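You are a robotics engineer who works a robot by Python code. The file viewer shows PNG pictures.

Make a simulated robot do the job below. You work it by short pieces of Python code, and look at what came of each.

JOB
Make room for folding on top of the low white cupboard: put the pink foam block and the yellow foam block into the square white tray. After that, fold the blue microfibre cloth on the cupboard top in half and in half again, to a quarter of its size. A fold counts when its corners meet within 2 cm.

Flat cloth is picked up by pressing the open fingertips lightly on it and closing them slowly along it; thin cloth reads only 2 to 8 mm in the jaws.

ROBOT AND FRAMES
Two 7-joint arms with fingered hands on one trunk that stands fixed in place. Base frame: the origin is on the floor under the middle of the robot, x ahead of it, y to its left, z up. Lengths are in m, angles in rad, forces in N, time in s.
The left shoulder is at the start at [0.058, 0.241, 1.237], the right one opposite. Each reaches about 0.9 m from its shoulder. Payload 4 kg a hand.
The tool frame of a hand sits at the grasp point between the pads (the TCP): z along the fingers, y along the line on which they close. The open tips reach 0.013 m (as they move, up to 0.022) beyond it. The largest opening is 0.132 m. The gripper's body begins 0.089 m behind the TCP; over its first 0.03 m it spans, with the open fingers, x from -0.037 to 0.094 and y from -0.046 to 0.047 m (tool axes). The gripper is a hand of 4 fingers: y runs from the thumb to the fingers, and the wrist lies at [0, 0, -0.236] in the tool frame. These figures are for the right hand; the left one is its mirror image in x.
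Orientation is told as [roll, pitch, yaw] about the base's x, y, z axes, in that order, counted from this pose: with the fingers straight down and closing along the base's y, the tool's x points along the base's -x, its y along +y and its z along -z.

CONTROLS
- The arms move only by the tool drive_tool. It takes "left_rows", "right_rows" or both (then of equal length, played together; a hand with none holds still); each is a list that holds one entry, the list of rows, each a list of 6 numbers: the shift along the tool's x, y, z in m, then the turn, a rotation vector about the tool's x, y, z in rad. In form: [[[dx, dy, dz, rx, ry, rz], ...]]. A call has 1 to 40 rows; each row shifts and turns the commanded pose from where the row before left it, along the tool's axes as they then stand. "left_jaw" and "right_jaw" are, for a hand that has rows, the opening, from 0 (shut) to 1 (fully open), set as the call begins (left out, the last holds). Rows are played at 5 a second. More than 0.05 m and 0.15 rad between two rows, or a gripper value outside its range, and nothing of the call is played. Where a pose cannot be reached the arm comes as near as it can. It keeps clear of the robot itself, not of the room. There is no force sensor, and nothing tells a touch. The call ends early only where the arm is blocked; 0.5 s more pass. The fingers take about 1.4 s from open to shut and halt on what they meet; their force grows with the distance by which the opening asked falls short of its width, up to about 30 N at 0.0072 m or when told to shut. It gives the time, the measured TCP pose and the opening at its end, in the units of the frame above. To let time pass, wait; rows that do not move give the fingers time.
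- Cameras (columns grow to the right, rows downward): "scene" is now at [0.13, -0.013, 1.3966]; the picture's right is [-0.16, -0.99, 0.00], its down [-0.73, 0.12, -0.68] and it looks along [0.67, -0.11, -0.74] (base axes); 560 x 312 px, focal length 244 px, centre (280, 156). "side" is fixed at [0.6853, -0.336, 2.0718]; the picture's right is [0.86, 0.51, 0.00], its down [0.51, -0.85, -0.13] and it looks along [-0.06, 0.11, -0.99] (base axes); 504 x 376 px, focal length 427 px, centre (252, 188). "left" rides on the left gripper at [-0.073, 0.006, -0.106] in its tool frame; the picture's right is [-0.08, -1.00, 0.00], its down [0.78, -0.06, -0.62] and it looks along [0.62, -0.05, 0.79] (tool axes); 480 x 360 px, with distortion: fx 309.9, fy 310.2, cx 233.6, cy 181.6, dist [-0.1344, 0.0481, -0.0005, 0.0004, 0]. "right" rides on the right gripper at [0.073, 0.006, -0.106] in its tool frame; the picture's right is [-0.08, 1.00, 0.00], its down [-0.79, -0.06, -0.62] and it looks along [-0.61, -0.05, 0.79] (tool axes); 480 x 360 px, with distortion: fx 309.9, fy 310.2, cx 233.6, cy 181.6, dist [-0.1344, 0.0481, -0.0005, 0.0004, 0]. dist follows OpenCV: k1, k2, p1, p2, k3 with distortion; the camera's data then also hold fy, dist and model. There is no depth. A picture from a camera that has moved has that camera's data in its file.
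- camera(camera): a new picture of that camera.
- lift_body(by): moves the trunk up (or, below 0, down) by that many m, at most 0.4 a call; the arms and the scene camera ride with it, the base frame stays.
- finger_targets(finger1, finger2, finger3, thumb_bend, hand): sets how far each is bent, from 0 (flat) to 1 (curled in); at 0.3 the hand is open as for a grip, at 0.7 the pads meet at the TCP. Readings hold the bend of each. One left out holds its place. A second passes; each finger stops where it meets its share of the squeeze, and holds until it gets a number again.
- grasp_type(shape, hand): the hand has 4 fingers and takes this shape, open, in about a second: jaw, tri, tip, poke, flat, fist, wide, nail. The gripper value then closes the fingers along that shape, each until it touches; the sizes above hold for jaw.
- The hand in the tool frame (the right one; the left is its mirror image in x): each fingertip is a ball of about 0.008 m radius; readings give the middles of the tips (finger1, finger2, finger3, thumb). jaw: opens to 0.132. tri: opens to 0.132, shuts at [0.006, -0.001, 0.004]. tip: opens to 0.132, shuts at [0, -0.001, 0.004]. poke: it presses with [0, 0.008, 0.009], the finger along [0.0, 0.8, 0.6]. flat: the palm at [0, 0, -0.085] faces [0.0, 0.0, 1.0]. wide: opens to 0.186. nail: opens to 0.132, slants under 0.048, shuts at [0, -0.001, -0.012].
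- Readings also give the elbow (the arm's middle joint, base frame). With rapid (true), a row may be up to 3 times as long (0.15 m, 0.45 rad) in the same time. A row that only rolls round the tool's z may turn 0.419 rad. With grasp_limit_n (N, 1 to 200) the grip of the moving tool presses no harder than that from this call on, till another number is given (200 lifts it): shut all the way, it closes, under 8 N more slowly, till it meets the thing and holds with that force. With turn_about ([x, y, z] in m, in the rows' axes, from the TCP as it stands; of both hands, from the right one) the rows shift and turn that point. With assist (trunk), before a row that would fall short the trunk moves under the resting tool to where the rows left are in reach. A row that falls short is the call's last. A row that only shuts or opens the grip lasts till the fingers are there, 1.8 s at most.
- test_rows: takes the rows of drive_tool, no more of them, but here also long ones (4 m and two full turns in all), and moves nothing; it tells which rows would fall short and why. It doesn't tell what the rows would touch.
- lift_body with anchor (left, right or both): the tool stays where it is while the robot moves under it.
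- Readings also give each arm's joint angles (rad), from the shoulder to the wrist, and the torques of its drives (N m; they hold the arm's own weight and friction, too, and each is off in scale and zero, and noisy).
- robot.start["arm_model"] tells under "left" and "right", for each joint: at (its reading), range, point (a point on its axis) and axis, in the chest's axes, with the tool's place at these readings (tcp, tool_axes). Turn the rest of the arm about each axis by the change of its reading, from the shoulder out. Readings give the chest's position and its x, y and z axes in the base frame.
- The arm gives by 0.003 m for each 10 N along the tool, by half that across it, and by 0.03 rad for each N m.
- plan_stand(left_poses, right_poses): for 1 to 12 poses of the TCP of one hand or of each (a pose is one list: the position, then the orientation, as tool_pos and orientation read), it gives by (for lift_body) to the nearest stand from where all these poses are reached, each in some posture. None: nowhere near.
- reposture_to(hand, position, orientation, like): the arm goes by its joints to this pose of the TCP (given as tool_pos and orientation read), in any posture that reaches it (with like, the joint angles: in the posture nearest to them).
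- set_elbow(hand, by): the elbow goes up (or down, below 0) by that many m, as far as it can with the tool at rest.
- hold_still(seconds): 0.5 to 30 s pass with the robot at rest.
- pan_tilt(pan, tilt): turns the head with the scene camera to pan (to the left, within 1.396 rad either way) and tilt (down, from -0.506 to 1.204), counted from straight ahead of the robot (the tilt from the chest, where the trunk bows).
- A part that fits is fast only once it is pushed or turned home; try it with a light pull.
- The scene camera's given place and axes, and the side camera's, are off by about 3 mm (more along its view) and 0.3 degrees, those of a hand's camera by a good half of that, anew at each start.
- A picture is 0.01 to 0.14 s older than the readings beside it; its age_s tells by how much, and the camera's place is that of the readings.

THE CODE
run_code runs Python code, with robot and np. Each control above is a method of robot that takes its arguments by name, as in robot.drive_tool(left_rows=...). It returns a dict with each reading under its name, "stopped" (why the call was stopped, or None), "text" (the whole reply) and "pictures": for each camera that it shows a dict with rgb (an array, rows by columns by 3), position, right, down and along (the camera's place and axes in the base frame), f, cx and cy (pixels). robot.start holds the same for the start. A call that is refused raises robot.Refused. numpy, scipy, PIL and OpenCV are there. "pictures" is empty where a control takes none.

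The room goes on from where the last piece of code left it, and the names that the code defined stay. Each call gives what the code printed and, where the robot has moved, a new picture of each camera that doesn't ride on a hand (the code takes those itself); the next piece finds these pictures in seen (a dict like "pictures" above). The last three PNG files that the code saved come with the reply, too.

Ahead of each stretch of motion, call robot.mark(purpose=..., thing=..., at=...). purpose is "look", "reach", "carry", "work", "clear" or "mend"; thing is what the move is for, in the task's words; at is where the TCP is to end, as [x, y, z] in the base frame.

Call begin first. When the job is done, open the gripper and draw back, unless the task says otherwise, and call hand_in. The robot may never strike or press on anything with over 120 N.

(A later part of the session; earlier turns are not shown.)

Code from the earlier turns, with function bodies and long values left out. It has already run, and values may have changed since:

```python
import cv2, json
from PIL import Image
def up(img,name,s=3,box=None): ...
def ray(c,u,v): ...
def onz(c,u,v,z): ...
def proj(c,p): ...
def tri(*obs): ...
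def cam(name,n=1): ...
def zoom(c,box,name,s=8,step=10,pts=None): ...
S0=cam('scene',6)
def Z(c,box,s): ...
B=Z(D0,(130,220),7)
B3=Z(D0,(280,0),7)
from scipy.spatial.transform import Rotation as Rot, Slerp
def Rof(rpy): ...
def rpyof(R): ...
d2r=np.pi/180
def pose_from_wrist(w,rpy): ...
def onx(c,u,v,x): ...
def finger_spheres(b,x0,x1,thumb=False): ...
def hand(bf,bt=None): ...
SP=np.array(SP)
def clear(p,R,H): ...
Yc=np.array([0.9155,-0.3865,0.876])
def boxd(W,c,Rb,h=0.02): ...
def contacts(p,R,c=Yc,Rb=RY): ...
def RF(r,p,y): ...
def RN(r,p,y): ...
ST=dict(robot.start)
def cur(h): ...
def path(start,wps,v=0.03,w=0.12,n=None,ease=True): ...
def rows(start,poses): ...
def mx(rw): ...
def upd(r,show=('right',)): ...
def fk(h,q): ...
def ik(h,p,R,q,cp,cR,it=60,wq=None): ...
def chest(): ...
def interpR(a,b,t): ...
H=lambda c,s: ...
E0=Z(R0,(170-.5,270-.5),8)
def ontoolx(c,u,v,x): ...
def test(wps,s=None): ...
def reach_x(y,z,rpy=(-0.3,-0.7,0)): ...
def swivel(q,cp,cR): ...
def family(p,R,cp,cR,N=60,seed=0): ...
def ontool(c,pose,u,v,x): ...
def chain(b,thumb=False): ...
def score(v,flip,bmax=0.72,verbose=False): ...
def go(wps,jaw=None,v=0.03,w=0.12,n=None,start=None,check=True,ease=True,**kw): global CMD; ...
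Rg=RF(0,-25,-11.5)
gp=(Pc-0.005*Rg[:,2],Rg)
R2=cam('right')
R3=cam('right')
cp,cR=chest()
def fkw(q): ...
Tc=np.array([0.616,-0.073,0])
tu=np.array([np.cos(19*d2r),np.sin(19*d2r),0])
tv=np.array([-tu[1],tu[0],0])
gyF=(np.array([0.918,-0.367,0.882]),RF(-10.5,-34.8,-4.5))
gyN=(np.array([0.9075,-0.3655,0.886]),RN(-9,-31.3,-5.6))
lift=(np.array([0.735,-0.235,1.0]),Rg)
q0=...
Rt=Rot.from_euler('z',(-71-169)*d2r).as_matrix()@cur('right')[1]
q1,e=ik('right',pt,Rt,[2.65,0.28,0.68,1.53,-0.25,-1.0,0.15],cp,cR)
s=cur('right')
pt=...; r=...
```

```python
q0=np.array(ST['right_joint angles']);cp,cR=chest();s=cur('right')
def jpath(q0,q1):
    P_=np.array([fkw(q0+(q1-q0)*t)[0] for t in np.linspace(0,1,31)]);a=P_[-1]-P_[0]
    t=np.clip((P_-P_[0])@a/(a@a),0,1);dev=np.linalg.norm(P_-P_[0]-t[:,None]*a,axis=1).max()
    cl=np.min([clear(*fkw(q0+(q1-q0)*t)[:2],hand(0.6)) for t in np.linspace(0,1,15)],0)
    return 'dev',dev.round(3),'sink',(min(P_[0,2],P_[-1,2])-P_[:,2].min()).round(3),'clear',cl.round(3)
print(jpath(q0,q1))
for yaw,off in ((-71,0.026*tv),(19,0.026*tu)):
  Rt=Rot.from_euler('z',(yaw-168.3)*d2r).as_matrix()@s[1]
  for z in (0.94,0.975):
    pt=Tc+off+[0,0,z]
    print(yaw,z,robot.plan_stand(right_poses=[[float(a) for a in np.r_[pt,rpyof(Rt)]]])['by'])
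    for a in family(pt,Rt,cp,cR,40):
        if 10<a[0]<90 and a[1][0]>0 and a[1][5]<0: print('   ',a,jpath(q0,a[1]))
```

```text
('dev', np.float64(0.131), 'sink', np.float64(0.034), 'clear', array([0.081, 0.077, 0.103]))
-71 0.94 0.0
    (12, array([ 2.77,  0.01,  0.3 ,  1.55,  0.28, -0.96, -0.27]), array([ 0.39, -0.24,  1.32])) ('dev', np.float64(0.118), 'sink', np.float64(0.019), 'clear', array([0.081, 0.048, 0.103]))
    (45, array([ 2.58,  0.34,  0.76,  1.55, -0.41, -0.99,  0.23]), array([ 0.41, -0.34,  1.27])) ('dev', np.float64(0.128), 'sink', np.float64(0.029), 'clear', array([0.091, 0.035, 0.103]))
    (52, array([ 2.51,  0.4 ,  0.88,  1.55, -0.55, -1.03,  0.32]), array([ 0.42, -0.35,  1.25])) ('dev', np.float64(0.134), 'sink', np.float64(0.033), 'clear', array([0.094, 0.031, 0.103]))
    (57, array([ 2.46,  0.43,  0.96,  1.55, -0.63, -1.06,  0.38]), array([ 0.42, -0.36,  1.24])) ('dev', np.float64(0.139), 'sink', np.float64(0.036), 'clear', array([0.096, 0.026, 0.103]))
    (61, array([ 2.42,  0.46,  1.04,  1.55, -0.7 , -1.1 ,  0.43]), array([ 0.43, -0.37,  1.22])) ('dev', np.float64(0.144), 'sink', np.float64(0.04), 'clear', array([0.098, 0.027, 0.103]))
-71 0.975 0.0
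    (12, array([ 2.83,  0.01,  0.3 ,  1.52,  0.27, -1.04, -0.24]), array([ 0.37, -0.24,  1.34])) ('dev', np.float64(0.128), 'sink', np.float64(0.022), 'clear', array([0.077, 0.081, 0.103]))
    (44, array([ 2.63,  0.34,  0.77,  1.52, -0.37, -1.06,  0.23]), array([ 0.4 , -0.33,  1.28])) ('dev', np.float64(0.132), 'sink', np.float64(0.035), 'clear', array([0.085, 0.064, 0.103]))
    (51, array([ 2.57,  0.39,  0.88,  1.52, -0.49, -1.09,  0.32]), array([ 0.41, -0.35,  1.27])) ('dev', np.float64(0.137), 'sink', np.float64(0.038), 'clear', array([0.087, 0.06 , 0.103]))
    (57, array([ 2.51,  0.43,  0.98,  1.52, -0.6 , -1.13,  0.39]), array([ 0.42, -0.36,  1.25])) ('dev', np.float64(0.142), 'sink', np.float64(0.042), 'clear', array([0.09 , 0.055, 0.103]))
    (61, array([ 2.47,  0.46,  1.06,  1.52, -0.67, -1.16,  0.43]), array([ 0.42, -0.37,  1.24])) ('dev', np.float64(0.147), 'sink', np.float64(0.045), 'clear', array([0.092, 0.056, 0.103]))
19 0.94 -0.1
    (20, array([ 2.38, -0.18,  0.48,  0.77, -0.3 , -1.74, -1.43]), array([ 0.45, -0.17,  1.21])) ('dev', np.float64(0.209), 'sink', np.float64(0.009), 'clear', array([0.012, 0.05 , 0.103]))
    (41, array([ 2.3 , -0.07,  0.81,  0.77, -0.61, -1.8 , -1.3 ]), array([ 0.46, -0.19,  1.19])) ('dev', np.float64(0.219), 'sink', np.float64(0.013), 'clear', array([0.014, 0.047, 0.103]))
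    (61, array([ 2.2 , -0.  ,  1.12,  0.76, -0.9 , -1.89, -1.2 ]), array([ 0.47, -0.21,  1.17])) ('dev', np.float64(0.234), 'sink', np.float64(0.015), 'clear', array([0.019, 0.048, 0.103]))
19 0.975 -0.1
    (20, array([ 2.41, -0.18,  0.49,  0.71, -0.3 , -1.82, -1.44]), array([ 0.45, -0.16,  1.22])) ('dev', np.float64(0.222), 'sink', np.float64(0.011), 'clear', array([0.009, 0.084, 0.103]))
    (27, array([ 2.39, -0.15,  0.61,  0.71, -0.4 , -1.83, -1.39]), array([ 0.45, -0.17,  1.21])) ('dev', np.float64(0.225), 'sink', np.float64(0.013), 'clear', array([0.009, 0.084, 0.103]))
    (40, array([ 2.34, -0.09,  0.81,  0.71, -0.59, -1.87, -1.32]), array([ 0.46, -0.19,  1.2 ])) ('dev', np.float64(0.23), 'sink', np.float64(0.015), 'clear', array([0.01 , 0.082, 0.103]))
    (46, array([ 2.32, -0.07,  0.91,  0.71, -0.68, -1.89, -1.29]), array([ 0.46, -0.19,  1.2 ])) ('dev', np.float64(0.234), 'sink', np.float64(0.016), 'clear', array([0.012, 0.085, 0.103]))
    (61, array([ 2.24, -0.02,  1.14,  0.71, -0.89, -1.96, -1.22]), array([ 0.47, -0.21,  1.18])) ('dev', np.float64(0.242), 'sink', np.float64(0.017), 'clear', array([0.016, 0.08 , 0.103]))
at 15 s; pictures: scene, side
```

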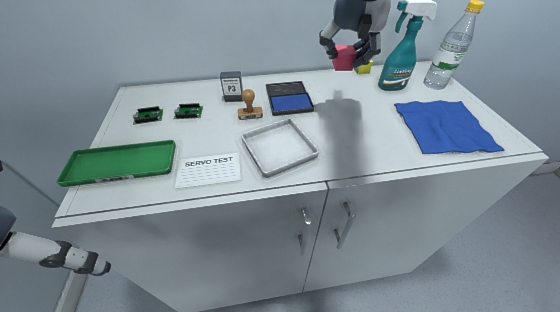

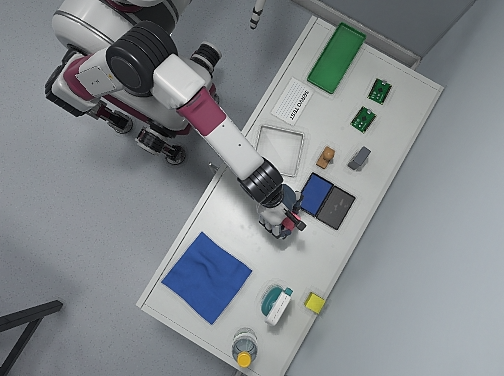

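```python
Rt=Rot.from_euler('z',(-71-168.3)*d2r).as_matrix()@s[1]
pt=Tc+0.026*tv+[0,0,0.975]
robot.mark(purpose='carry',thing='pink foam block',at=[0.608,-0.048,0.888])
done=False
for like in ([2.57,0.39,0.88,1.52,-0.49,-1.09,0.32],[2.76,0.17,0.5,1.52,-0.02,-1.02,0.0],[2.83,0.01,0.3,1.52,0.27,-1.04,-0.24]):
    try:
        r=upd(robot.reposture_to(hand='right',position=[float(a) for a in pt],orientation=[float(a) for a in rpyof(Rt)],like=like));done=True;break
    except robot.Refused as e: print(like,e)
R4=cam('right');up(R4['rgb'],'a.png',2)
```

```text
[2.57, 0.39, 0.88, 1.52, -0.49, -1.09, 0.32] it found no way there; nothing moved
[2.76, 0.17, 0.5, 1.52, -0.02, -1.02, 0.0] it found no way there; nothing moved
[2.83, 0.01, 0.3, 1.52, 0.27, -1.04, -0.24] it found no way there; nothing moved
at 15 s; pictures: scene, side, a.png
```

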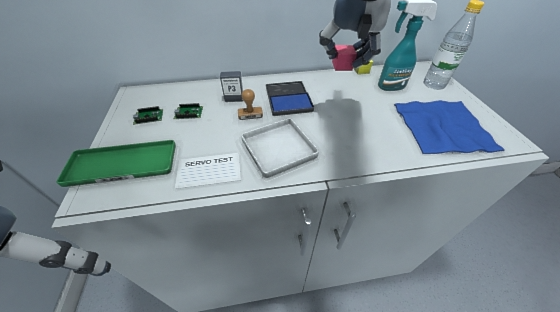

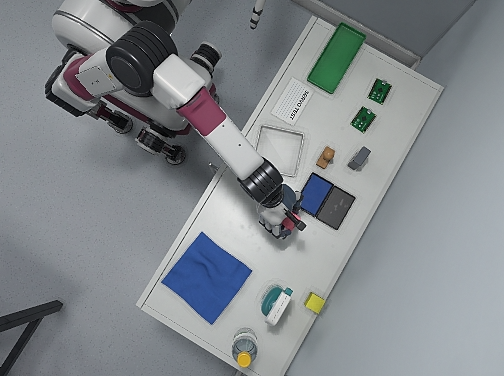

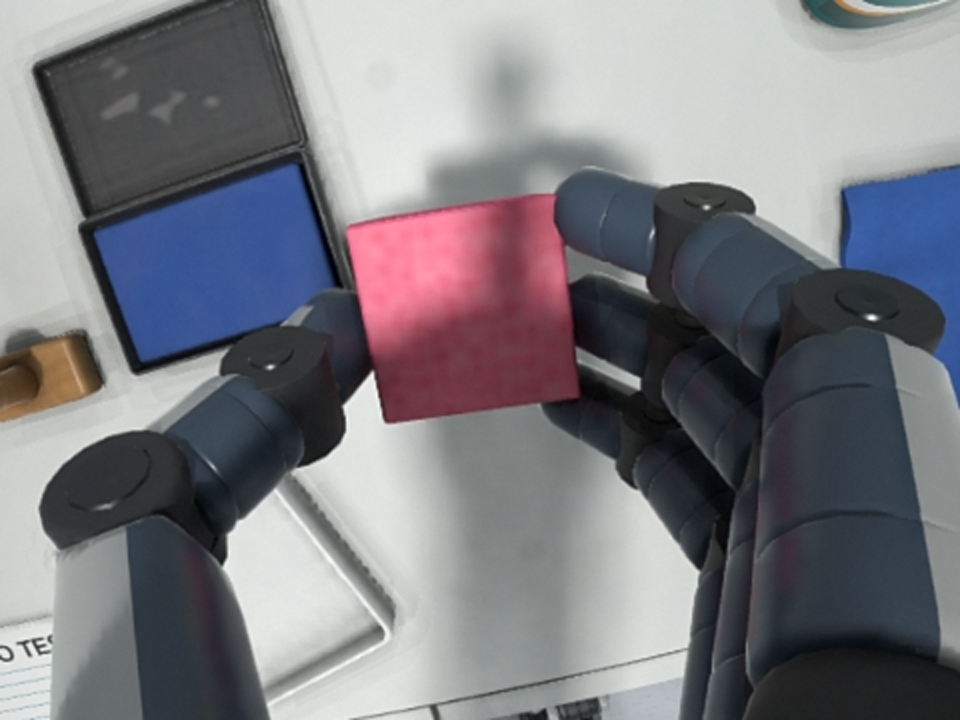

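```python
def short(tx): return tx.split('\n')[0][:260]
q1=np.array([2.63,0.34,0.77,1.52,-0.37,-1.06,0.23])
s=cur('right')
dp=s[0]-fkw(q0)[0];print('fk err',dp.round(4))
# rows that follow the straight joint path
ps=[fkw(q0+(q1-q0)*t)[:2] for t in np.linspace(0,1,37)[1:]]
print(mx(rows(s,ps)),short(test(ps)))
# staying in this branch, with other turns of the hand
for yaw in (169,199,229,259,289,139,109):
    Rt=Rot.from_euler('z',(yaw-168.3)*d2r).as_matrix()@s[1]
    print(yaw,short(test(path(s,[(np.array([0.65,-0.09,0.95]),Rt),(np.array([0.64,-0.065,0.888]),Rt)]))))
```

```text
fk err [-0.0002 -0.0011 -0.0009]
(36, np.float64(0.022), np.float64(0.137)) every row is in reach
169 right hand would fall short: row 3, 4, 5, 6, 7, 8, 9, 10, 11 (row 3: the arm would meet the robot's body; short by 0.029 m and 0.0 rad; another posture of the arm reaches the last pose; with assist the robot looks for a place from which the rows are in reach)
199 right hand would fall short: row 3, 4, 5, 6 (row 3: the arm would meet the robot's body; short by 0.029 m and 0.07 rad; another posture of the arm reaches the last pose; with assist the robot looks for a place from which the rows are in reach)
229 right hand would fall short: row 3, 4, 5, 6, 7 (row 3: the arm would meet the robot's body; short by 0.005 m and 0.035 rad; another posture of the arm reaches the last pose; with assist the robot looks for a place from which the rows are in reach)
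259 right hand would fall short: row 7, 8 (row 7: the arm would meet the robot's body; short by 0.012 m and 0.105 rad; another posture of the arm reaches the last pose; with assist the robot looks for a place from which the rows are in reach)
289 right hand would fall short: row 15, 16, 17, 18, 19 (row 15: joint 5, 7 at its end (1 is at the shoulder); short by 0.01 m and 0.122 rad; another posture of the arm reaches the last pose; with assist the robot looks for a place from which the rows are in reach
139 right hand would fall short: row 2, 3, 4, 5, 6, 7, 8 (row 2: the arm would meet the robot's body; short by 0.016 m and 0.035 rad; another posture of the arm reaches the last pose; with assist the robot looks for a place from which the rows are in reach)
109 right hand would fall short: row 1, 2, 3, 4, 5, 6, 7, 8, 9, 10 (row 1: the arm would meet the robot's body; short by 0.009 m and 0.035 rad; another posture of the arm reaches the last pose; with assist the robot looks for a place from which the rows are in rea
at 15 s; pictures: scene, side
```

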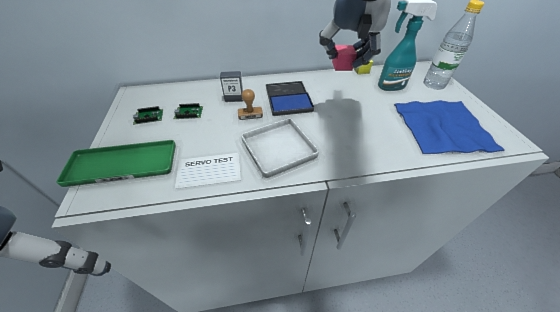

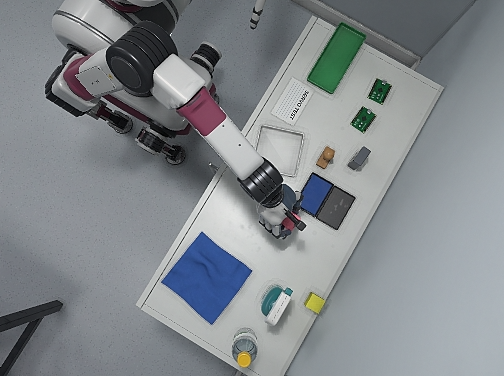

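```python
Rt=Rot.from_euler('z',(-71-168.3)*d2r).as_matrix()@s[1]
pt=Tc+0.026*tv+[0,0,0.96]
q1,e=ik('right',pt,Rt,q1,cp,cR)
n=36;ts=np.cumsum(np.r_[0.4,0.8,np.ones(n-4),0.8,0.4]);ts/=ts[-1]
ps=[fkw(q0+(q1-q0)*t)[:2] for t in ts];ps=[(p+dp*(1-t),R) for (p,R),t in zip(ps,ts)]
rw=rows(s,ps);print(mx(rw),jpath(q0,q1))
tx=test(ps);print(short(tx))
print(short(test(ps[1::2]+[(pt-[0,0,0.072],Rt),(pt,Rt),(np.array([0.72,-0.18,0.98]),RF(0,-35,45)),(np.array([0.86,-0.30,0.95]),gyF[1]),gyF])))
if 'fall short' not in tx and mx(rw)[2]<0.15:
    r=upd(robot.drive_tool(right_rows=[rw]));CMD=ps[-1]
    print(r['text'][-500:])
    R4=cam('right');up(R4['rgb'],'a.png',3)
```

```text
(36, np.float64(0.022), np.float64(0.143)) ('dev', np.float64(0.13), 'sink', np.float64(0.032), 'clear', array([0.087, 0.053, 0.103]))
every row is in reach
every row is in reach
t 22.7 stopped None
right [0.609, -0.049, 0.9606] [  0.   24.9 -71.3] gap 0.0338 bend [0.61, 0.6, 0.62, 0.59] 
  q [2.627, 0.309, 0.719, 1.522, -0.319, -1.021, 0.183] elbow [0.4071, -0.3272, 1.2843] 
  tq [15.82, 1.44, 4.27, -5.04, 0.45, 0.03, -0.15]
 [-0.0224, 0.0217, 0.0048], [0.0006, -0.0283, 0.0045]]
right_joint angles: [2.627, 0.309, 0.719, 1.522, -0.319, -1.021, 0.183]
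right_joint torques: [15.82, 1.44, 4.27, -5.04, 0.45, 0.03, -0.15]
right_elbow: [0.4071, -0.3272, 1.2843]
right joints allow a turn about the tool's z of: [3.491, -3.665]
trunk travel left (down, up): [-0.101, 0.25]
chest position: [0.1181, -0.0002, 1.0933]
chest axes: [[0.9406, 0.0, -0.3395], [0.0, 1.0, 0.0001], [0.3395, -0.0001, 0.9406]]
head pan, tilt: [-0.164, 0.826]
at 23 s; pictures: scene, side, a.png
```

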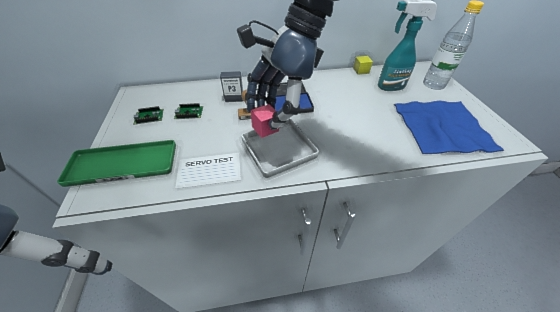

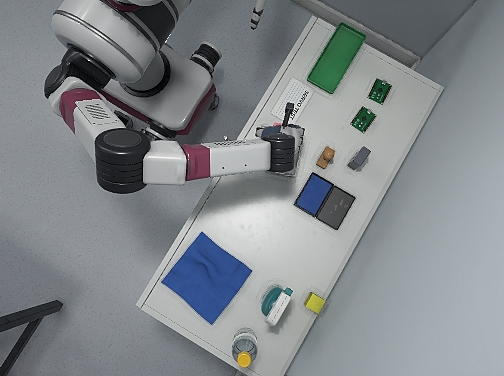

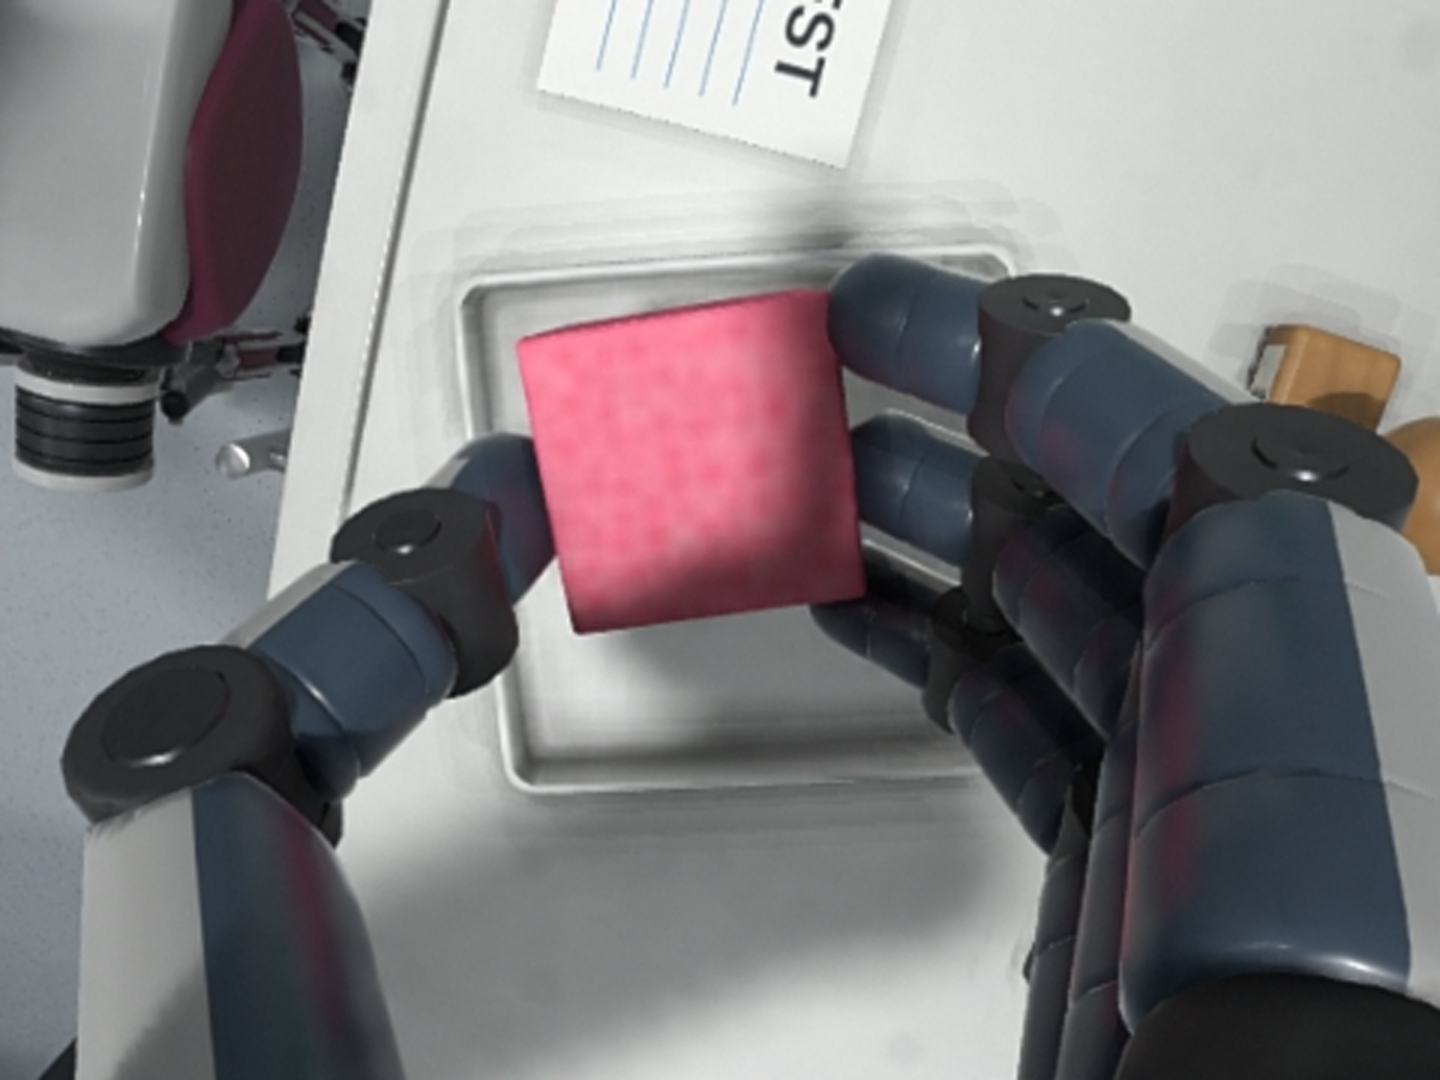

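```python
E=H(R4,3)
print('rim',[onz(*E(*p),0.874).round(4) for p in ((458,283),(1010,245),(515,795))])
def pnp_top(c,pix,s=0.0395):
    K=np.array([[c['f'],0,c['cx']],[0,c['fy'],c['cy']],[0,0,1]]);h=s/2
    obj=np.array([[-h,h,h],[h,h,h],[h,-h,h],[-h,-h,h]])
    ok,rv,tv_=cv2.solvePnP(obj,np.array(pix,float),K,np.array(c['dist']),flags=cv2.SOLVEPNP_ITERATIVE)
    Rc=np.array([c['right'],c['down'],c['along']]).T
    return np.array(c['position'])+Rc@tv_.ravel(),Rc@cv2.Rodrigues(rv)[0]
c_,R_=pnp_top(R4,[E(*p)[1:] for p in ((516,344),(828,289),(866,596),(574,636))]);print(c_.round(4),Rot.from_matrix(R_).as_euler('xyz',True).round(1))
E=H(R2,2);c_,R_=pnp_top(R2,[E(*p)[1:] for p in ((345,221),(554,200),(567,403),(371,419))]);print(c_.round(4),Rot.from_matrix(R_).as_euler('xyz',True).round(1))
S3=cam('scene',3);zoom(S3,(230,80,330,190),'a.png',10)
```

```text
rim [array([ 0.5418, -0.0329,  0.874 ]), array([0.6598, 0.0067, 0.874 ]), array([ 0.5812, -0.1542,  0.874 ])]
[ 0.6056 -0.0456  0.9498] [ 0.9 -1.3 23.9]
[ 0.8012 -0.3077  0.8719] [  0.6   0.2 -99.6]
at 23 s; pictures: a.png
```

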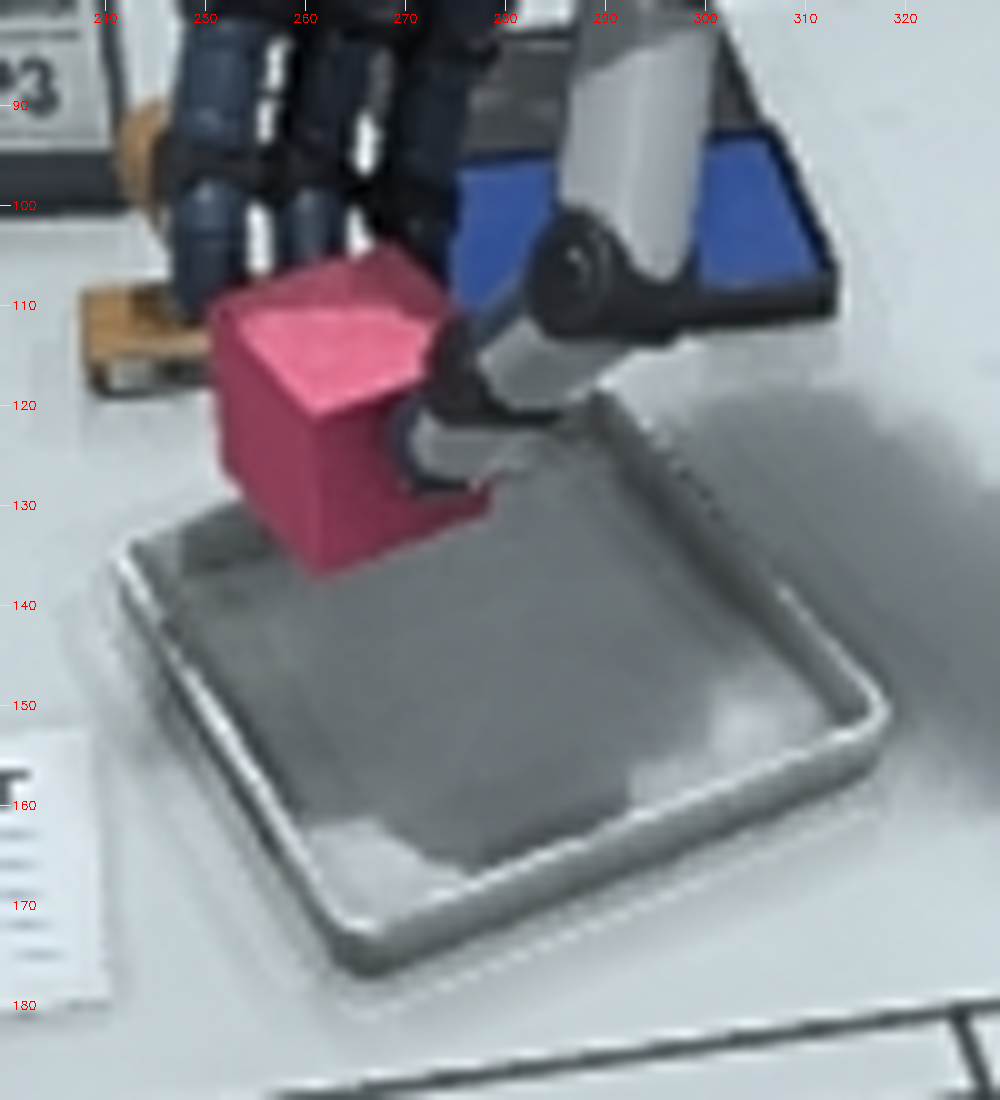

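```python
Tc=np.array([0.619,-0.0735,0])
s=cur('right');Rt=Rot.from_euler('z',-3*d2r).as_matrix()@s[1]
pp=np.array([s[0][0]+0.004,s[0][1]-0.003,0.8865])
robot.mark(purpose='carry',thing='pink foam block',at=list(map(float,pp)))
r=go([(pp+[0,0,0.025],Rt),(pp,Rt)],v=0.018)
robot.mark(purpose='clear',thing='pink foam block',at=list(map(float,pp)))
r=upd(robot.drive_tool(right_rows=[[[0]*6]],right_jaw=0.46))
R5=cam('right');up(R5['rgb'],'a.png',2)
```

```text
t 24.3 stopped None
right [0.6104, -0.0522, 0.8872] [  0.3  24.9 -73.9] gap 0.0338 bend [0.6, 0.6, 0.62, 0.59] 
  q [2.527, 0.298, 0.661, 1.573, -0.346, -0.846, 0.176] elbow [0.4249, -0.3263, 1.2594] 
  tq [14.45, 0.37, 2.37, -3.99, -0.03, 0.11, -0.12]
rows (7, np.float64(0.014), np.float64(0.015)) err [-0.0026 -0.0002  0.0007] [ 0.1 -0.2  0.3] ["right joints allow a turn about the tool's z of: [3.491, -3.665]"]
t 25.7 stopped None
right [0.6103, -0.0522, 0.8863] [  0.2  24.8 -73.9] gap 0.0596 bend [0.52, 0.52, 0.52, 0.52] 
  q [2.527, 0.298, 0.66, 1.573, -0.346, -0.845, 0.178] elbow [0.4249, -0.3263, 1.2594] 
  tq [16.5, 1.47, 4.05, -4.31, 0.35, 0.12, -0.09]
at 26 s; pictures: scene, side, a.png
```

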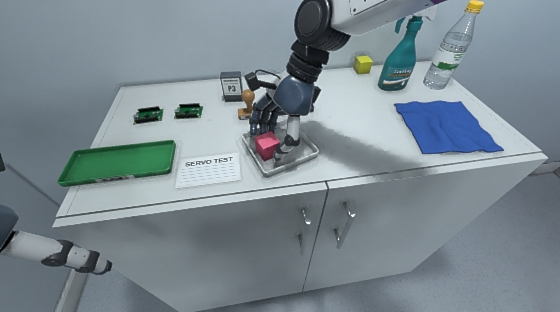

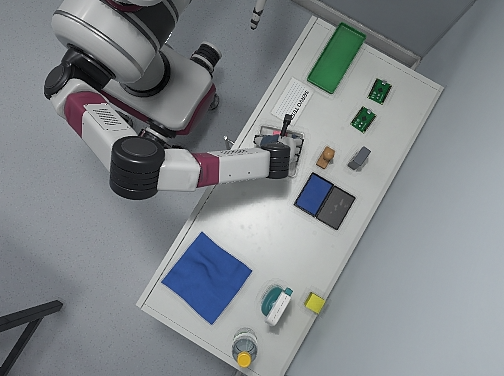

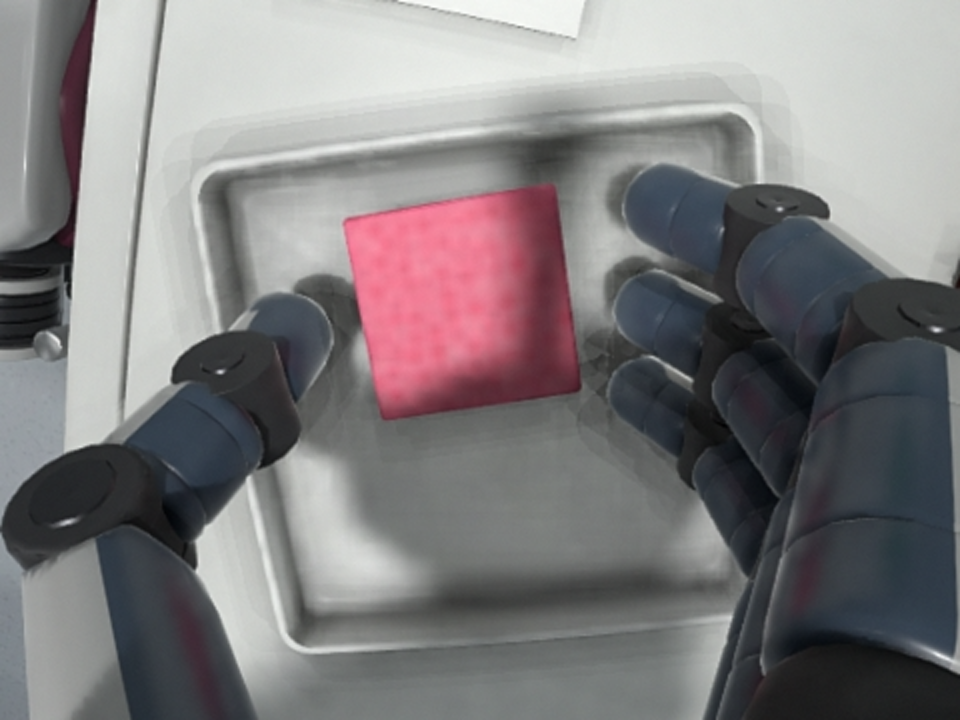

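```python
s=cur('right')
pre=(np.array([0.88,-0.315,0.94]),gyF[1])
wps=[(s[0]+[0.003,-0.008,0.05],s[1]),(np.array([0.66,-0.12,0.98]),RF(0,-28,75)),(np.array([0.77,-0.22,0.98]),RF(-5,-34,22)),pre]
ps=path(s,wps,v=0.03,w=0.125);print(mx(rows(s,ps)))
for p,R in ps[::2]+ps[-1:]: print(p.round(3),np.round(clear(p,R,hand(0.52)),3))
robot.mark(purpose='reach',thing='yellow foam block',at=list(map(float,gyF[0])))
r=go(wps,v=0.03,w=0.125)
R6=cam('right',3);up(R6['rgb'],'a.png',3)
D6=cam('side',3);zoom(D6,(235,215,345,335),'b.png',9)
```

```text
(21, np.float64(0.032), np.float64(0.123))
[ 0.61  -0.053  0.898] [0.256 0.021 0.233]
[ 0.615 -0.063  0.942] [0.255 0.065 0.232]
[ 0.634 -0.089  0.969] [0.244 0.091 0.218]
[ 0.659 -0.119  0.98 ] [0.22  0.102 0.202]
[ 0.684 -0.144  0.98 ] [0.201 0.102 0.183]
[ 0.709 -0.168  0.98 ] [0.18  0.103 0.155]
[ 0.738 -0.192  0.98 ] [0.16  0.103 0.13 ]
[ 0.77 -0.22  0.98] [0.134 0.103 0.098]
[ 0.808 -0.254  0.972] [0.102 0.095 0.064]
[ 0.853 -0.292  0.952] [0.064 0.077 0.036]
[ 0.88  -0.315  0.94 ] [0.042 0.065 0.027]
[ 0.88  -0.315  0.94 ] [0.042 0.065 0.027]
t 31.2 stopped None
right [0.8793, -0.3157, 0.941] [ 10.6  34.8 175.5] gap 0.0598 bend [0.52, 0.52, 0.52, 0.52] 
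  q [2.435, -0.094, -0.278, 0.949, 0.077, -0.565, 1.686] elbow [0.4514, -0.2164, 1.2247] 
  tq [19.46, 1.24, -3.64, -6.82, -0.08, 0.63, -0.1]
rows (21, np.float64(0.032), np.float64(0.123)) err [-0.0007 -0.0007  0.001 ] [-0.1  0.  -0.1] ["right joints allow a turn about the tool's z of: [1.571, -5.236]"]
at 31 s; pictures: scene, side, a.png, b.png
```

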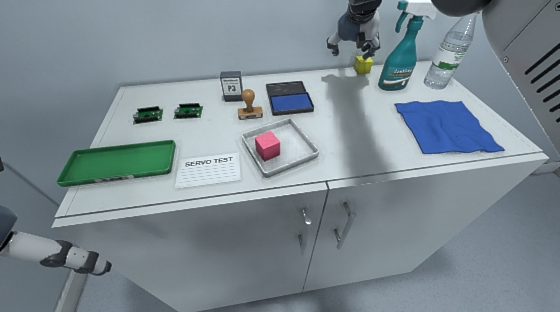

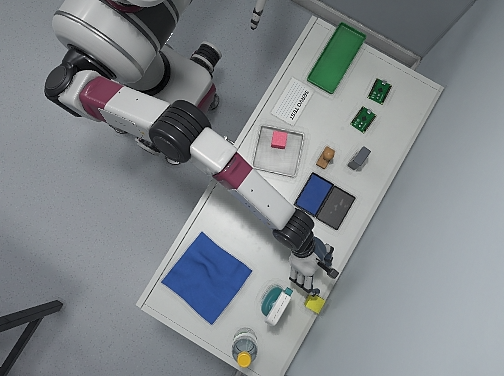

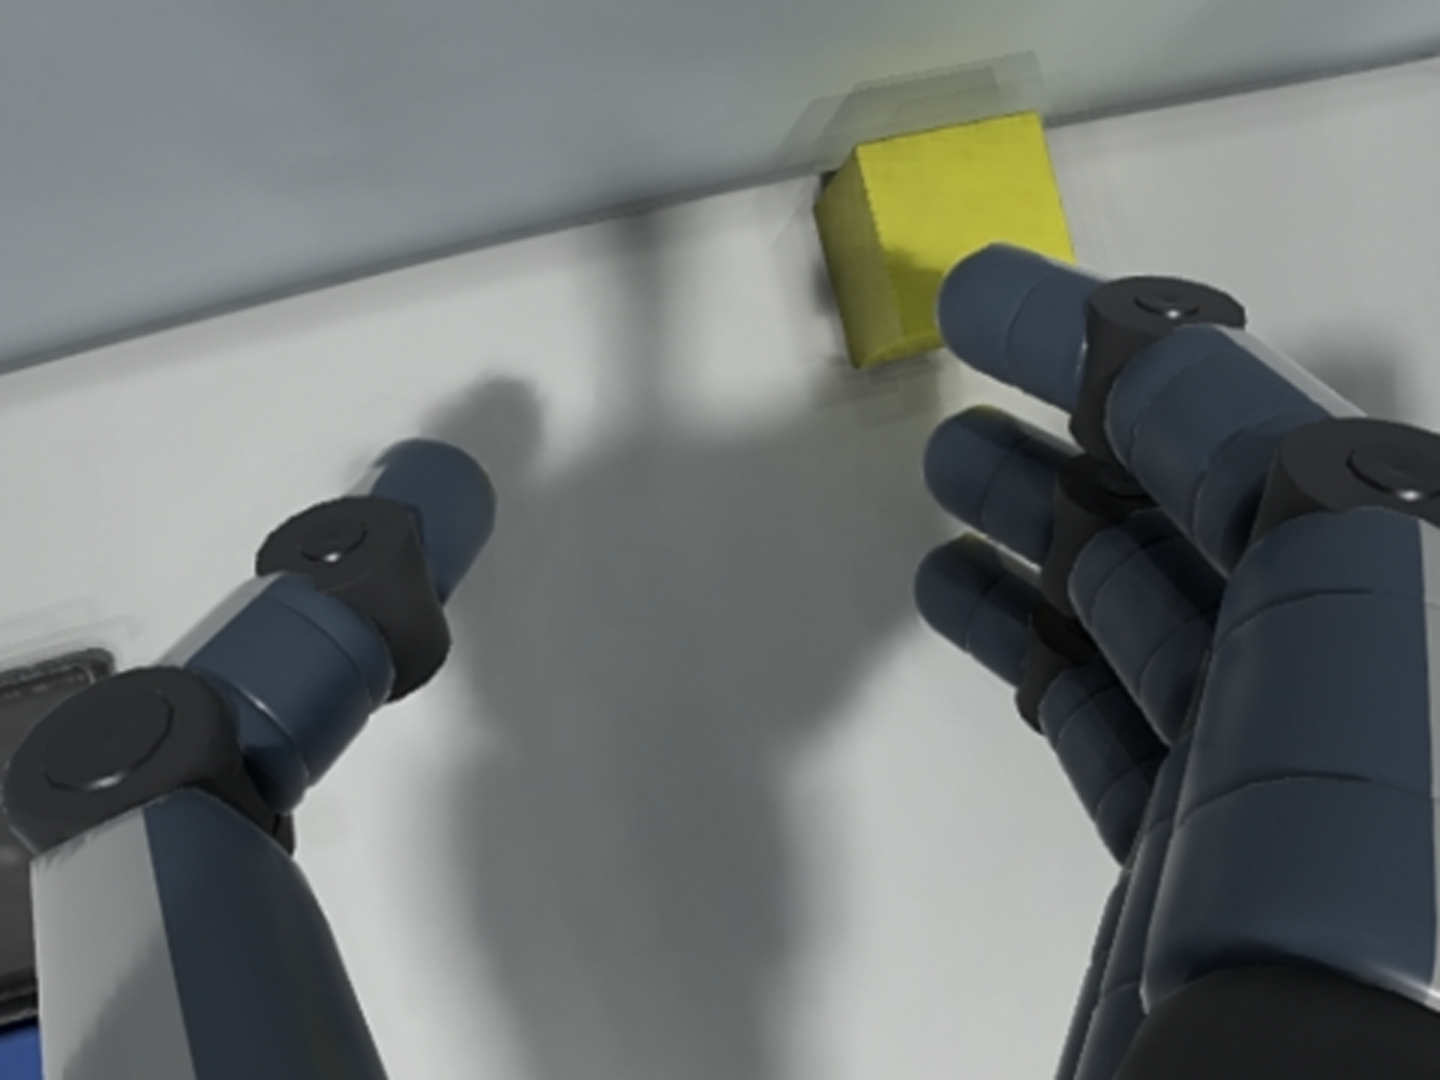

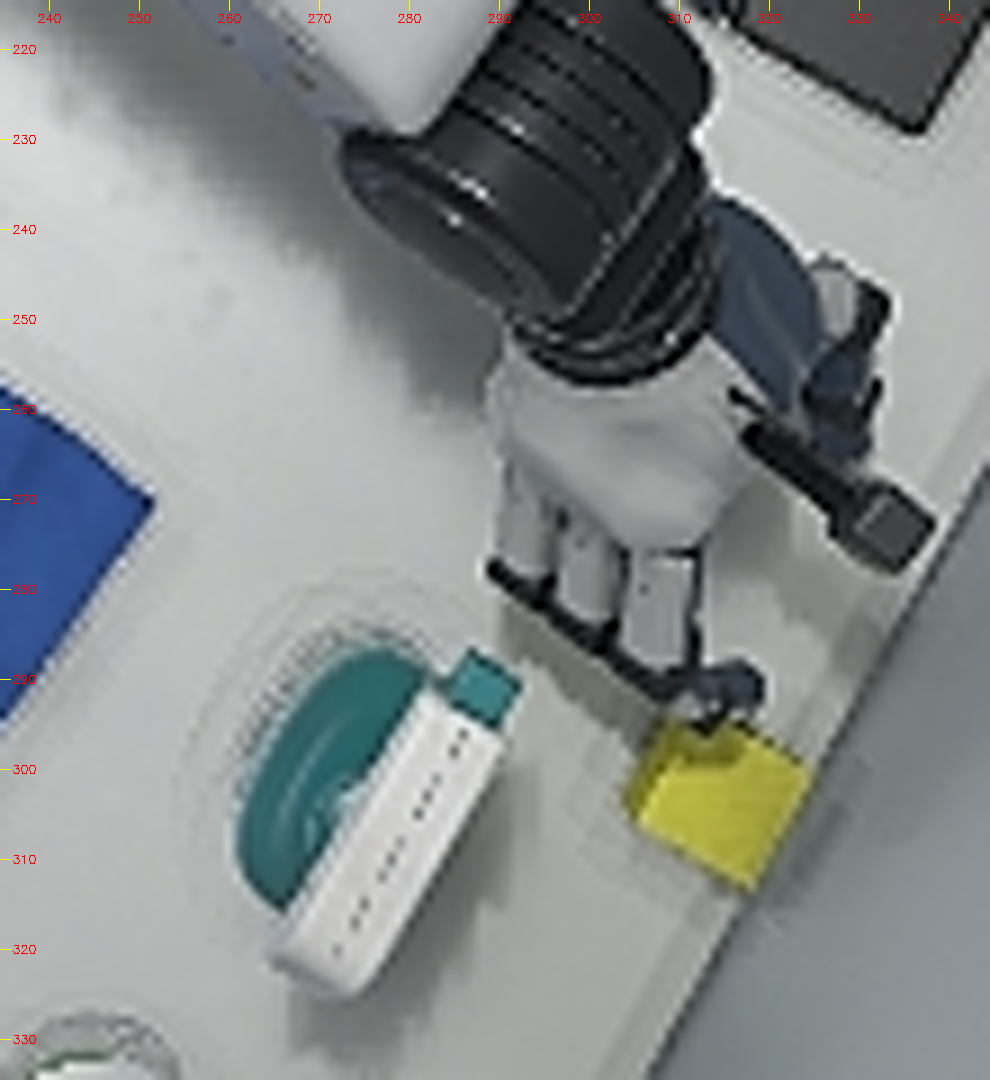

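```python
E=H(R6,3)
print('top',[onz(*E(*p),0.8945).round(4) for p in ((856,146),(1038,111),(904,341))])
print('bot',[onz(*E(*p),0.855).round(4) for p in ((814,209),(857,367))])
print('edge',[onz(*E(*p),0.855).round(4) for p in ((0,374),(400,270),(800,178),(1100,120),(1439,57))])
print('tri FL',tri(E(856,146),B(1368,567),E0(718,555)),'FR',tri(E(1038,111),B(1316,660),E0(562,562)),'NL',tri(E(904,341),B(1283,509),E0(712,483)))
# room corner: vertical line seen by both fixed cameras
def vplane(obs):
    o,d=ray(*obs);n=np.array([-d[1],d[0]]);n/=np.linalg.norm(n);return n,n@o[:2]
ob=[B3(1000,397),B3(1130,255),B3(1255,120),(S0,8/3,370/3),(S0,325/3,660/3)]
N_=[vplane(a) for a in ob];print(np.linalg.lstsq(np.array([a[0] for a in N_]),np.array([a[1] for a in N_]),rcond=None)[:2])
p,R=cur('right');Hh=hand(0.52);W=Hh[:,:3]@R.T+p
def overlay(c,box,name,s,W,r,extra=None):
    img=c['rgb'][box[1]:box[3],box[0]:box[2]];im=cv2.resize(img,None,fx=s,fy=s,interpolation=cv2.INTER_CUBIC).copy()
    o=0.5 if 'dist' in c else 0
    for w,a in zip(W,r):
        u,v=proj(c,w);z=(w-c['position'])@c['along']
        cv2.circle(im,(int((u+o-box[0])*s),int((v+o-box[1])*s)),max(1,int(a*c['f']/z*s)),(255,0,0),1)
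    Image.fromarray(im).save(name)
overlay(D6,(235,215,345,335),'a.png',9,np.vstack([W,SP[::3]]),np.r_[Hh[:,3],np.zeros(len(SP[::3]))])
S6=cam('scene',3);overlay(S6,(315,0,445,100),'b.png',9,np.vstack([W,SP[::3]]),np.r_[Hh[:,3],np.zeros(len(SP[::3]))])
```

```text
top [array([ 0.9366, -0.3675,  0.8945]), array([ 0.9366, -0.4069,  0.8945]), array([ 0.8974, -0.3671,  0.8945])]
bot [array([ 0.9365, -0.368 ,  0.855 ]), array([ 0.8978, -0.3687,  0.855 ])]
edge [array([ 0.9449, -0.176 ,  0.855 ]), array([ 0.9444, -0.2712,  0.855 ]), array([ 0.9444, -0.3666,  0.855 ]), array([ 0.9444, -0.4463,  0.855 ]), array([ 0.9444, -0.5515,  0.855 ])]
tri FL (array([ 0.9355, -0.3677,  0.8947]), [0.001, 0.0018, 0.0012]) FR (array([ 0.9357, -0.4077,  0.8944]), [0.0012, 0.0022, 0.0012]) NL (array([ 0.8966, -0.3671,  0.8938]), [0.0008, 0.0008, 0.0])
(array([0.93360619, 0.82357677]), array([1.15843714e-05]))
at 31 s; pictures: a.png, b.png
```

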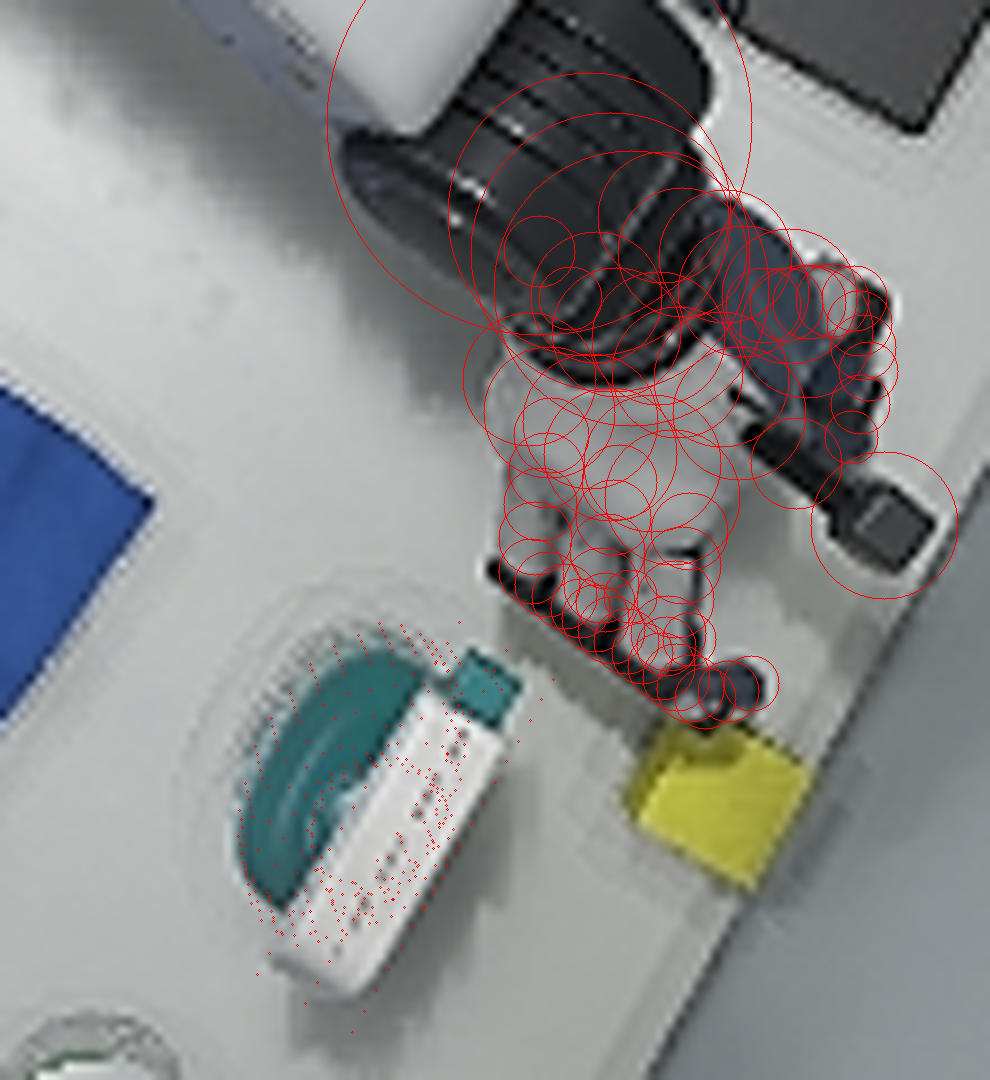

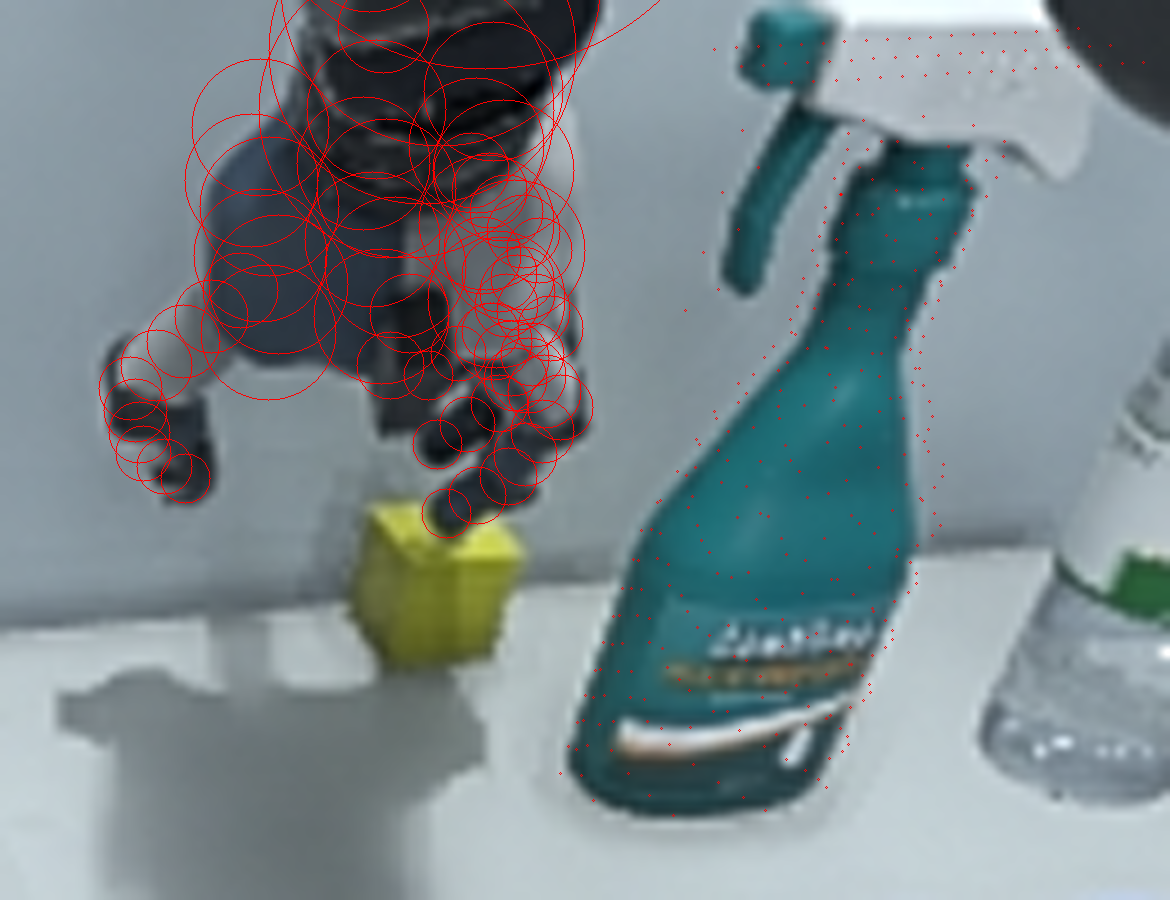

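```python
Yc[:]=[0.9167,-0.3873,0.875];RY=np.eye(3);XW=0.9445
def blk(p,R,Hh): return (boxd(Hh[:,:3]@R.T+p,Yc,RY)[0]-Hh[:,3]).min()
for g in [(np.array([0.916,-0.369,0.8835]),RF(-10.5,-34.8,-4.5)),(np.array([0.915,-0.371,0.8835]),RF(-10.5,-33,-3)),(np.array([0.916,-0.371,0.8835]),RF(-9.5,-33,-4))]:
    print([None if k is None else (round(float(k[0]),2),k[1].round(3)) for k in contacts(*g,Yc,RY)],'wrist',(g[0]-0.236*g[1][:,2]).round(3))
    wps=[(g[0]+[-0.006,0.004,0.032],g[1]),g]
    ps=path(cur('right'),wps,v=0.008)
    for bf,bt in ((0.42,0.42),(0.42,0.6)):
        Hh=hand(bf,bt);print('  ',bf,bt,np.min([list(clear(p,R,Hh))+[blk(p,R,Hh)] for p,R in ps],0).round(4),np.round(clear(*g,Hh),4))
    print(short(test(path(cur('right'),wps,v=0.015))))
```

```text
[(0.49, array([ 0.013, -0.02 ,  0.02 ])), (0.47, array([-0.006, -0.02 ,  0.011])), (0.47, array([-0.02 , -0.02 , -0.002])), (0.7, array([0.004, 0.02 , 0.003]))] wrist [ 0.787 -0.316  1.074]
   0.42 0.42 [0.0077 0.0082 0.004  0.0071] [0.0077 0.0082 0.0095]
   0.42 0.6 [0.0078 0.0114 0.004  0.0071] [0.0078 0.0114 0.0095]
every row is in reach
[(0.49, array([ 0.014, -0.02 ,  0.02 ])), (0.48, array([-0.006, -0.02 ,  0.011])), (0.49, array([-0.02 , -0.02 , -0.002])), (0.68, array([0.003, 0.02 , 0.002]))] wrist [ 0.791 -0.321  1.078]
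   0.42 0.42 [ 0.0049  0.0079 -0.0004  0.0093] [0.0049 0.0079 0.0056]
   0.42 0.6 [ 0.0049  0.0121 -0.0004  0.0093] [0.0049 0.0121 0.0056]
every row is in reach
[(0.49, array([ 0.014, -0.02 ,  0.02 ])), (0.48, array([-0.005, -0.02 ,  0.01 ])), (0.48, array([-0.02 , -0.02 , -0.002])), (0.68, array([0.004, 0.02 , 0.003]))] wrist [ 0.792 -0.323  1.079]
   0.42 0.42 [ 0.0039  0.0087 -0.0008  0.0091] [0.0039 0.0087 0.0036]
   0.42 0.6 [ 0.0039  0.0113 -0.0008  0.0091] [0.0039 0.0113 0.0036]
every row is in reach
at 31 s; pictures: scene, side
```

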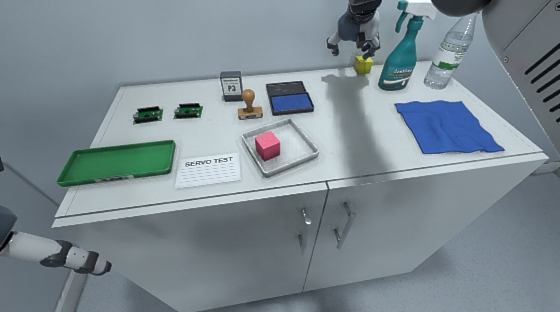

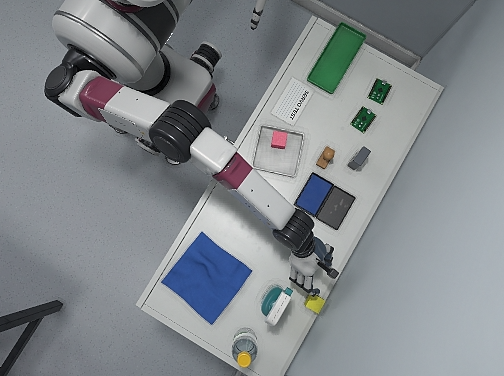

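```python
g=(np.array([0.917,-0.369,0.8835]),RF(-11.5,-34.8,-4.5))
wps=[(g[0]+[-0.001,0.005,0.031],RF(-15,-34.8,-4.5)),g]
ps=path(cur('right'),wps,v=0.006);Hh=hand(0.42)
m=np.min([list(clear(p,R,Hh))+[blk(p,R,Hh)] for p,R in ps],0);print(m.round(4))
print([None if k is None else (round(float(k[0]),2),k[1].round(3)) for k in contacts(*g,Yc,RY)])
if m.min()>0.004:
    robot.mark(purpose='reach',thing='yellow foam block',at=list(map(float,g[0])))
    r=go(wps,v=0.011,jaw=0.70)
    R7=cam('right',2);up(R7['rgb'],'a.png',2)
    D7=cam('side',3);zoom(D7,(235,235,345,335),'b.png',9)
    S7=cam('scene',3);zoom(S7,(315,0,445,100),'c.png',9)
```

```text
[0.0055 0.0074 0.0106 0.0058]
[(0.49, array([ 0.014, -0.02 ,  0.02 ])), (0.47, array([-0.006, -0.02 ,  0.012])), (0.47, array([-0.02 , -0.02 , -0.001])), (0.69, array([0.005, 0.02 , 0.003]))]
t 34.5 stopped None
right [0.9169, -0.3684, 0.8816] [ 11.5  34.7 175.3] gap 0.0918 bend [0.42, 0.42, 0.42, 0.42] 
  q [2.131, 0.037, -0.302, 0.497, 0.073, -0.696, 1.663] elbow [0.4765, -0.2633, 1.1215] 
  tq [21.61, 0.7, -2.99, -6.68, -0.12, 0.71, -0.1]
rows (11, np.float64(0.013), np.float64(0.021)) err [-0.0001  0.0006 -0.0019] [-0.   0.1 -0.2] ["right joints allow a turn about the tool's z of: [1.396, -4.887]"]
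at 34 s; pictures: scene, side, a.png, b.png, c.png
```

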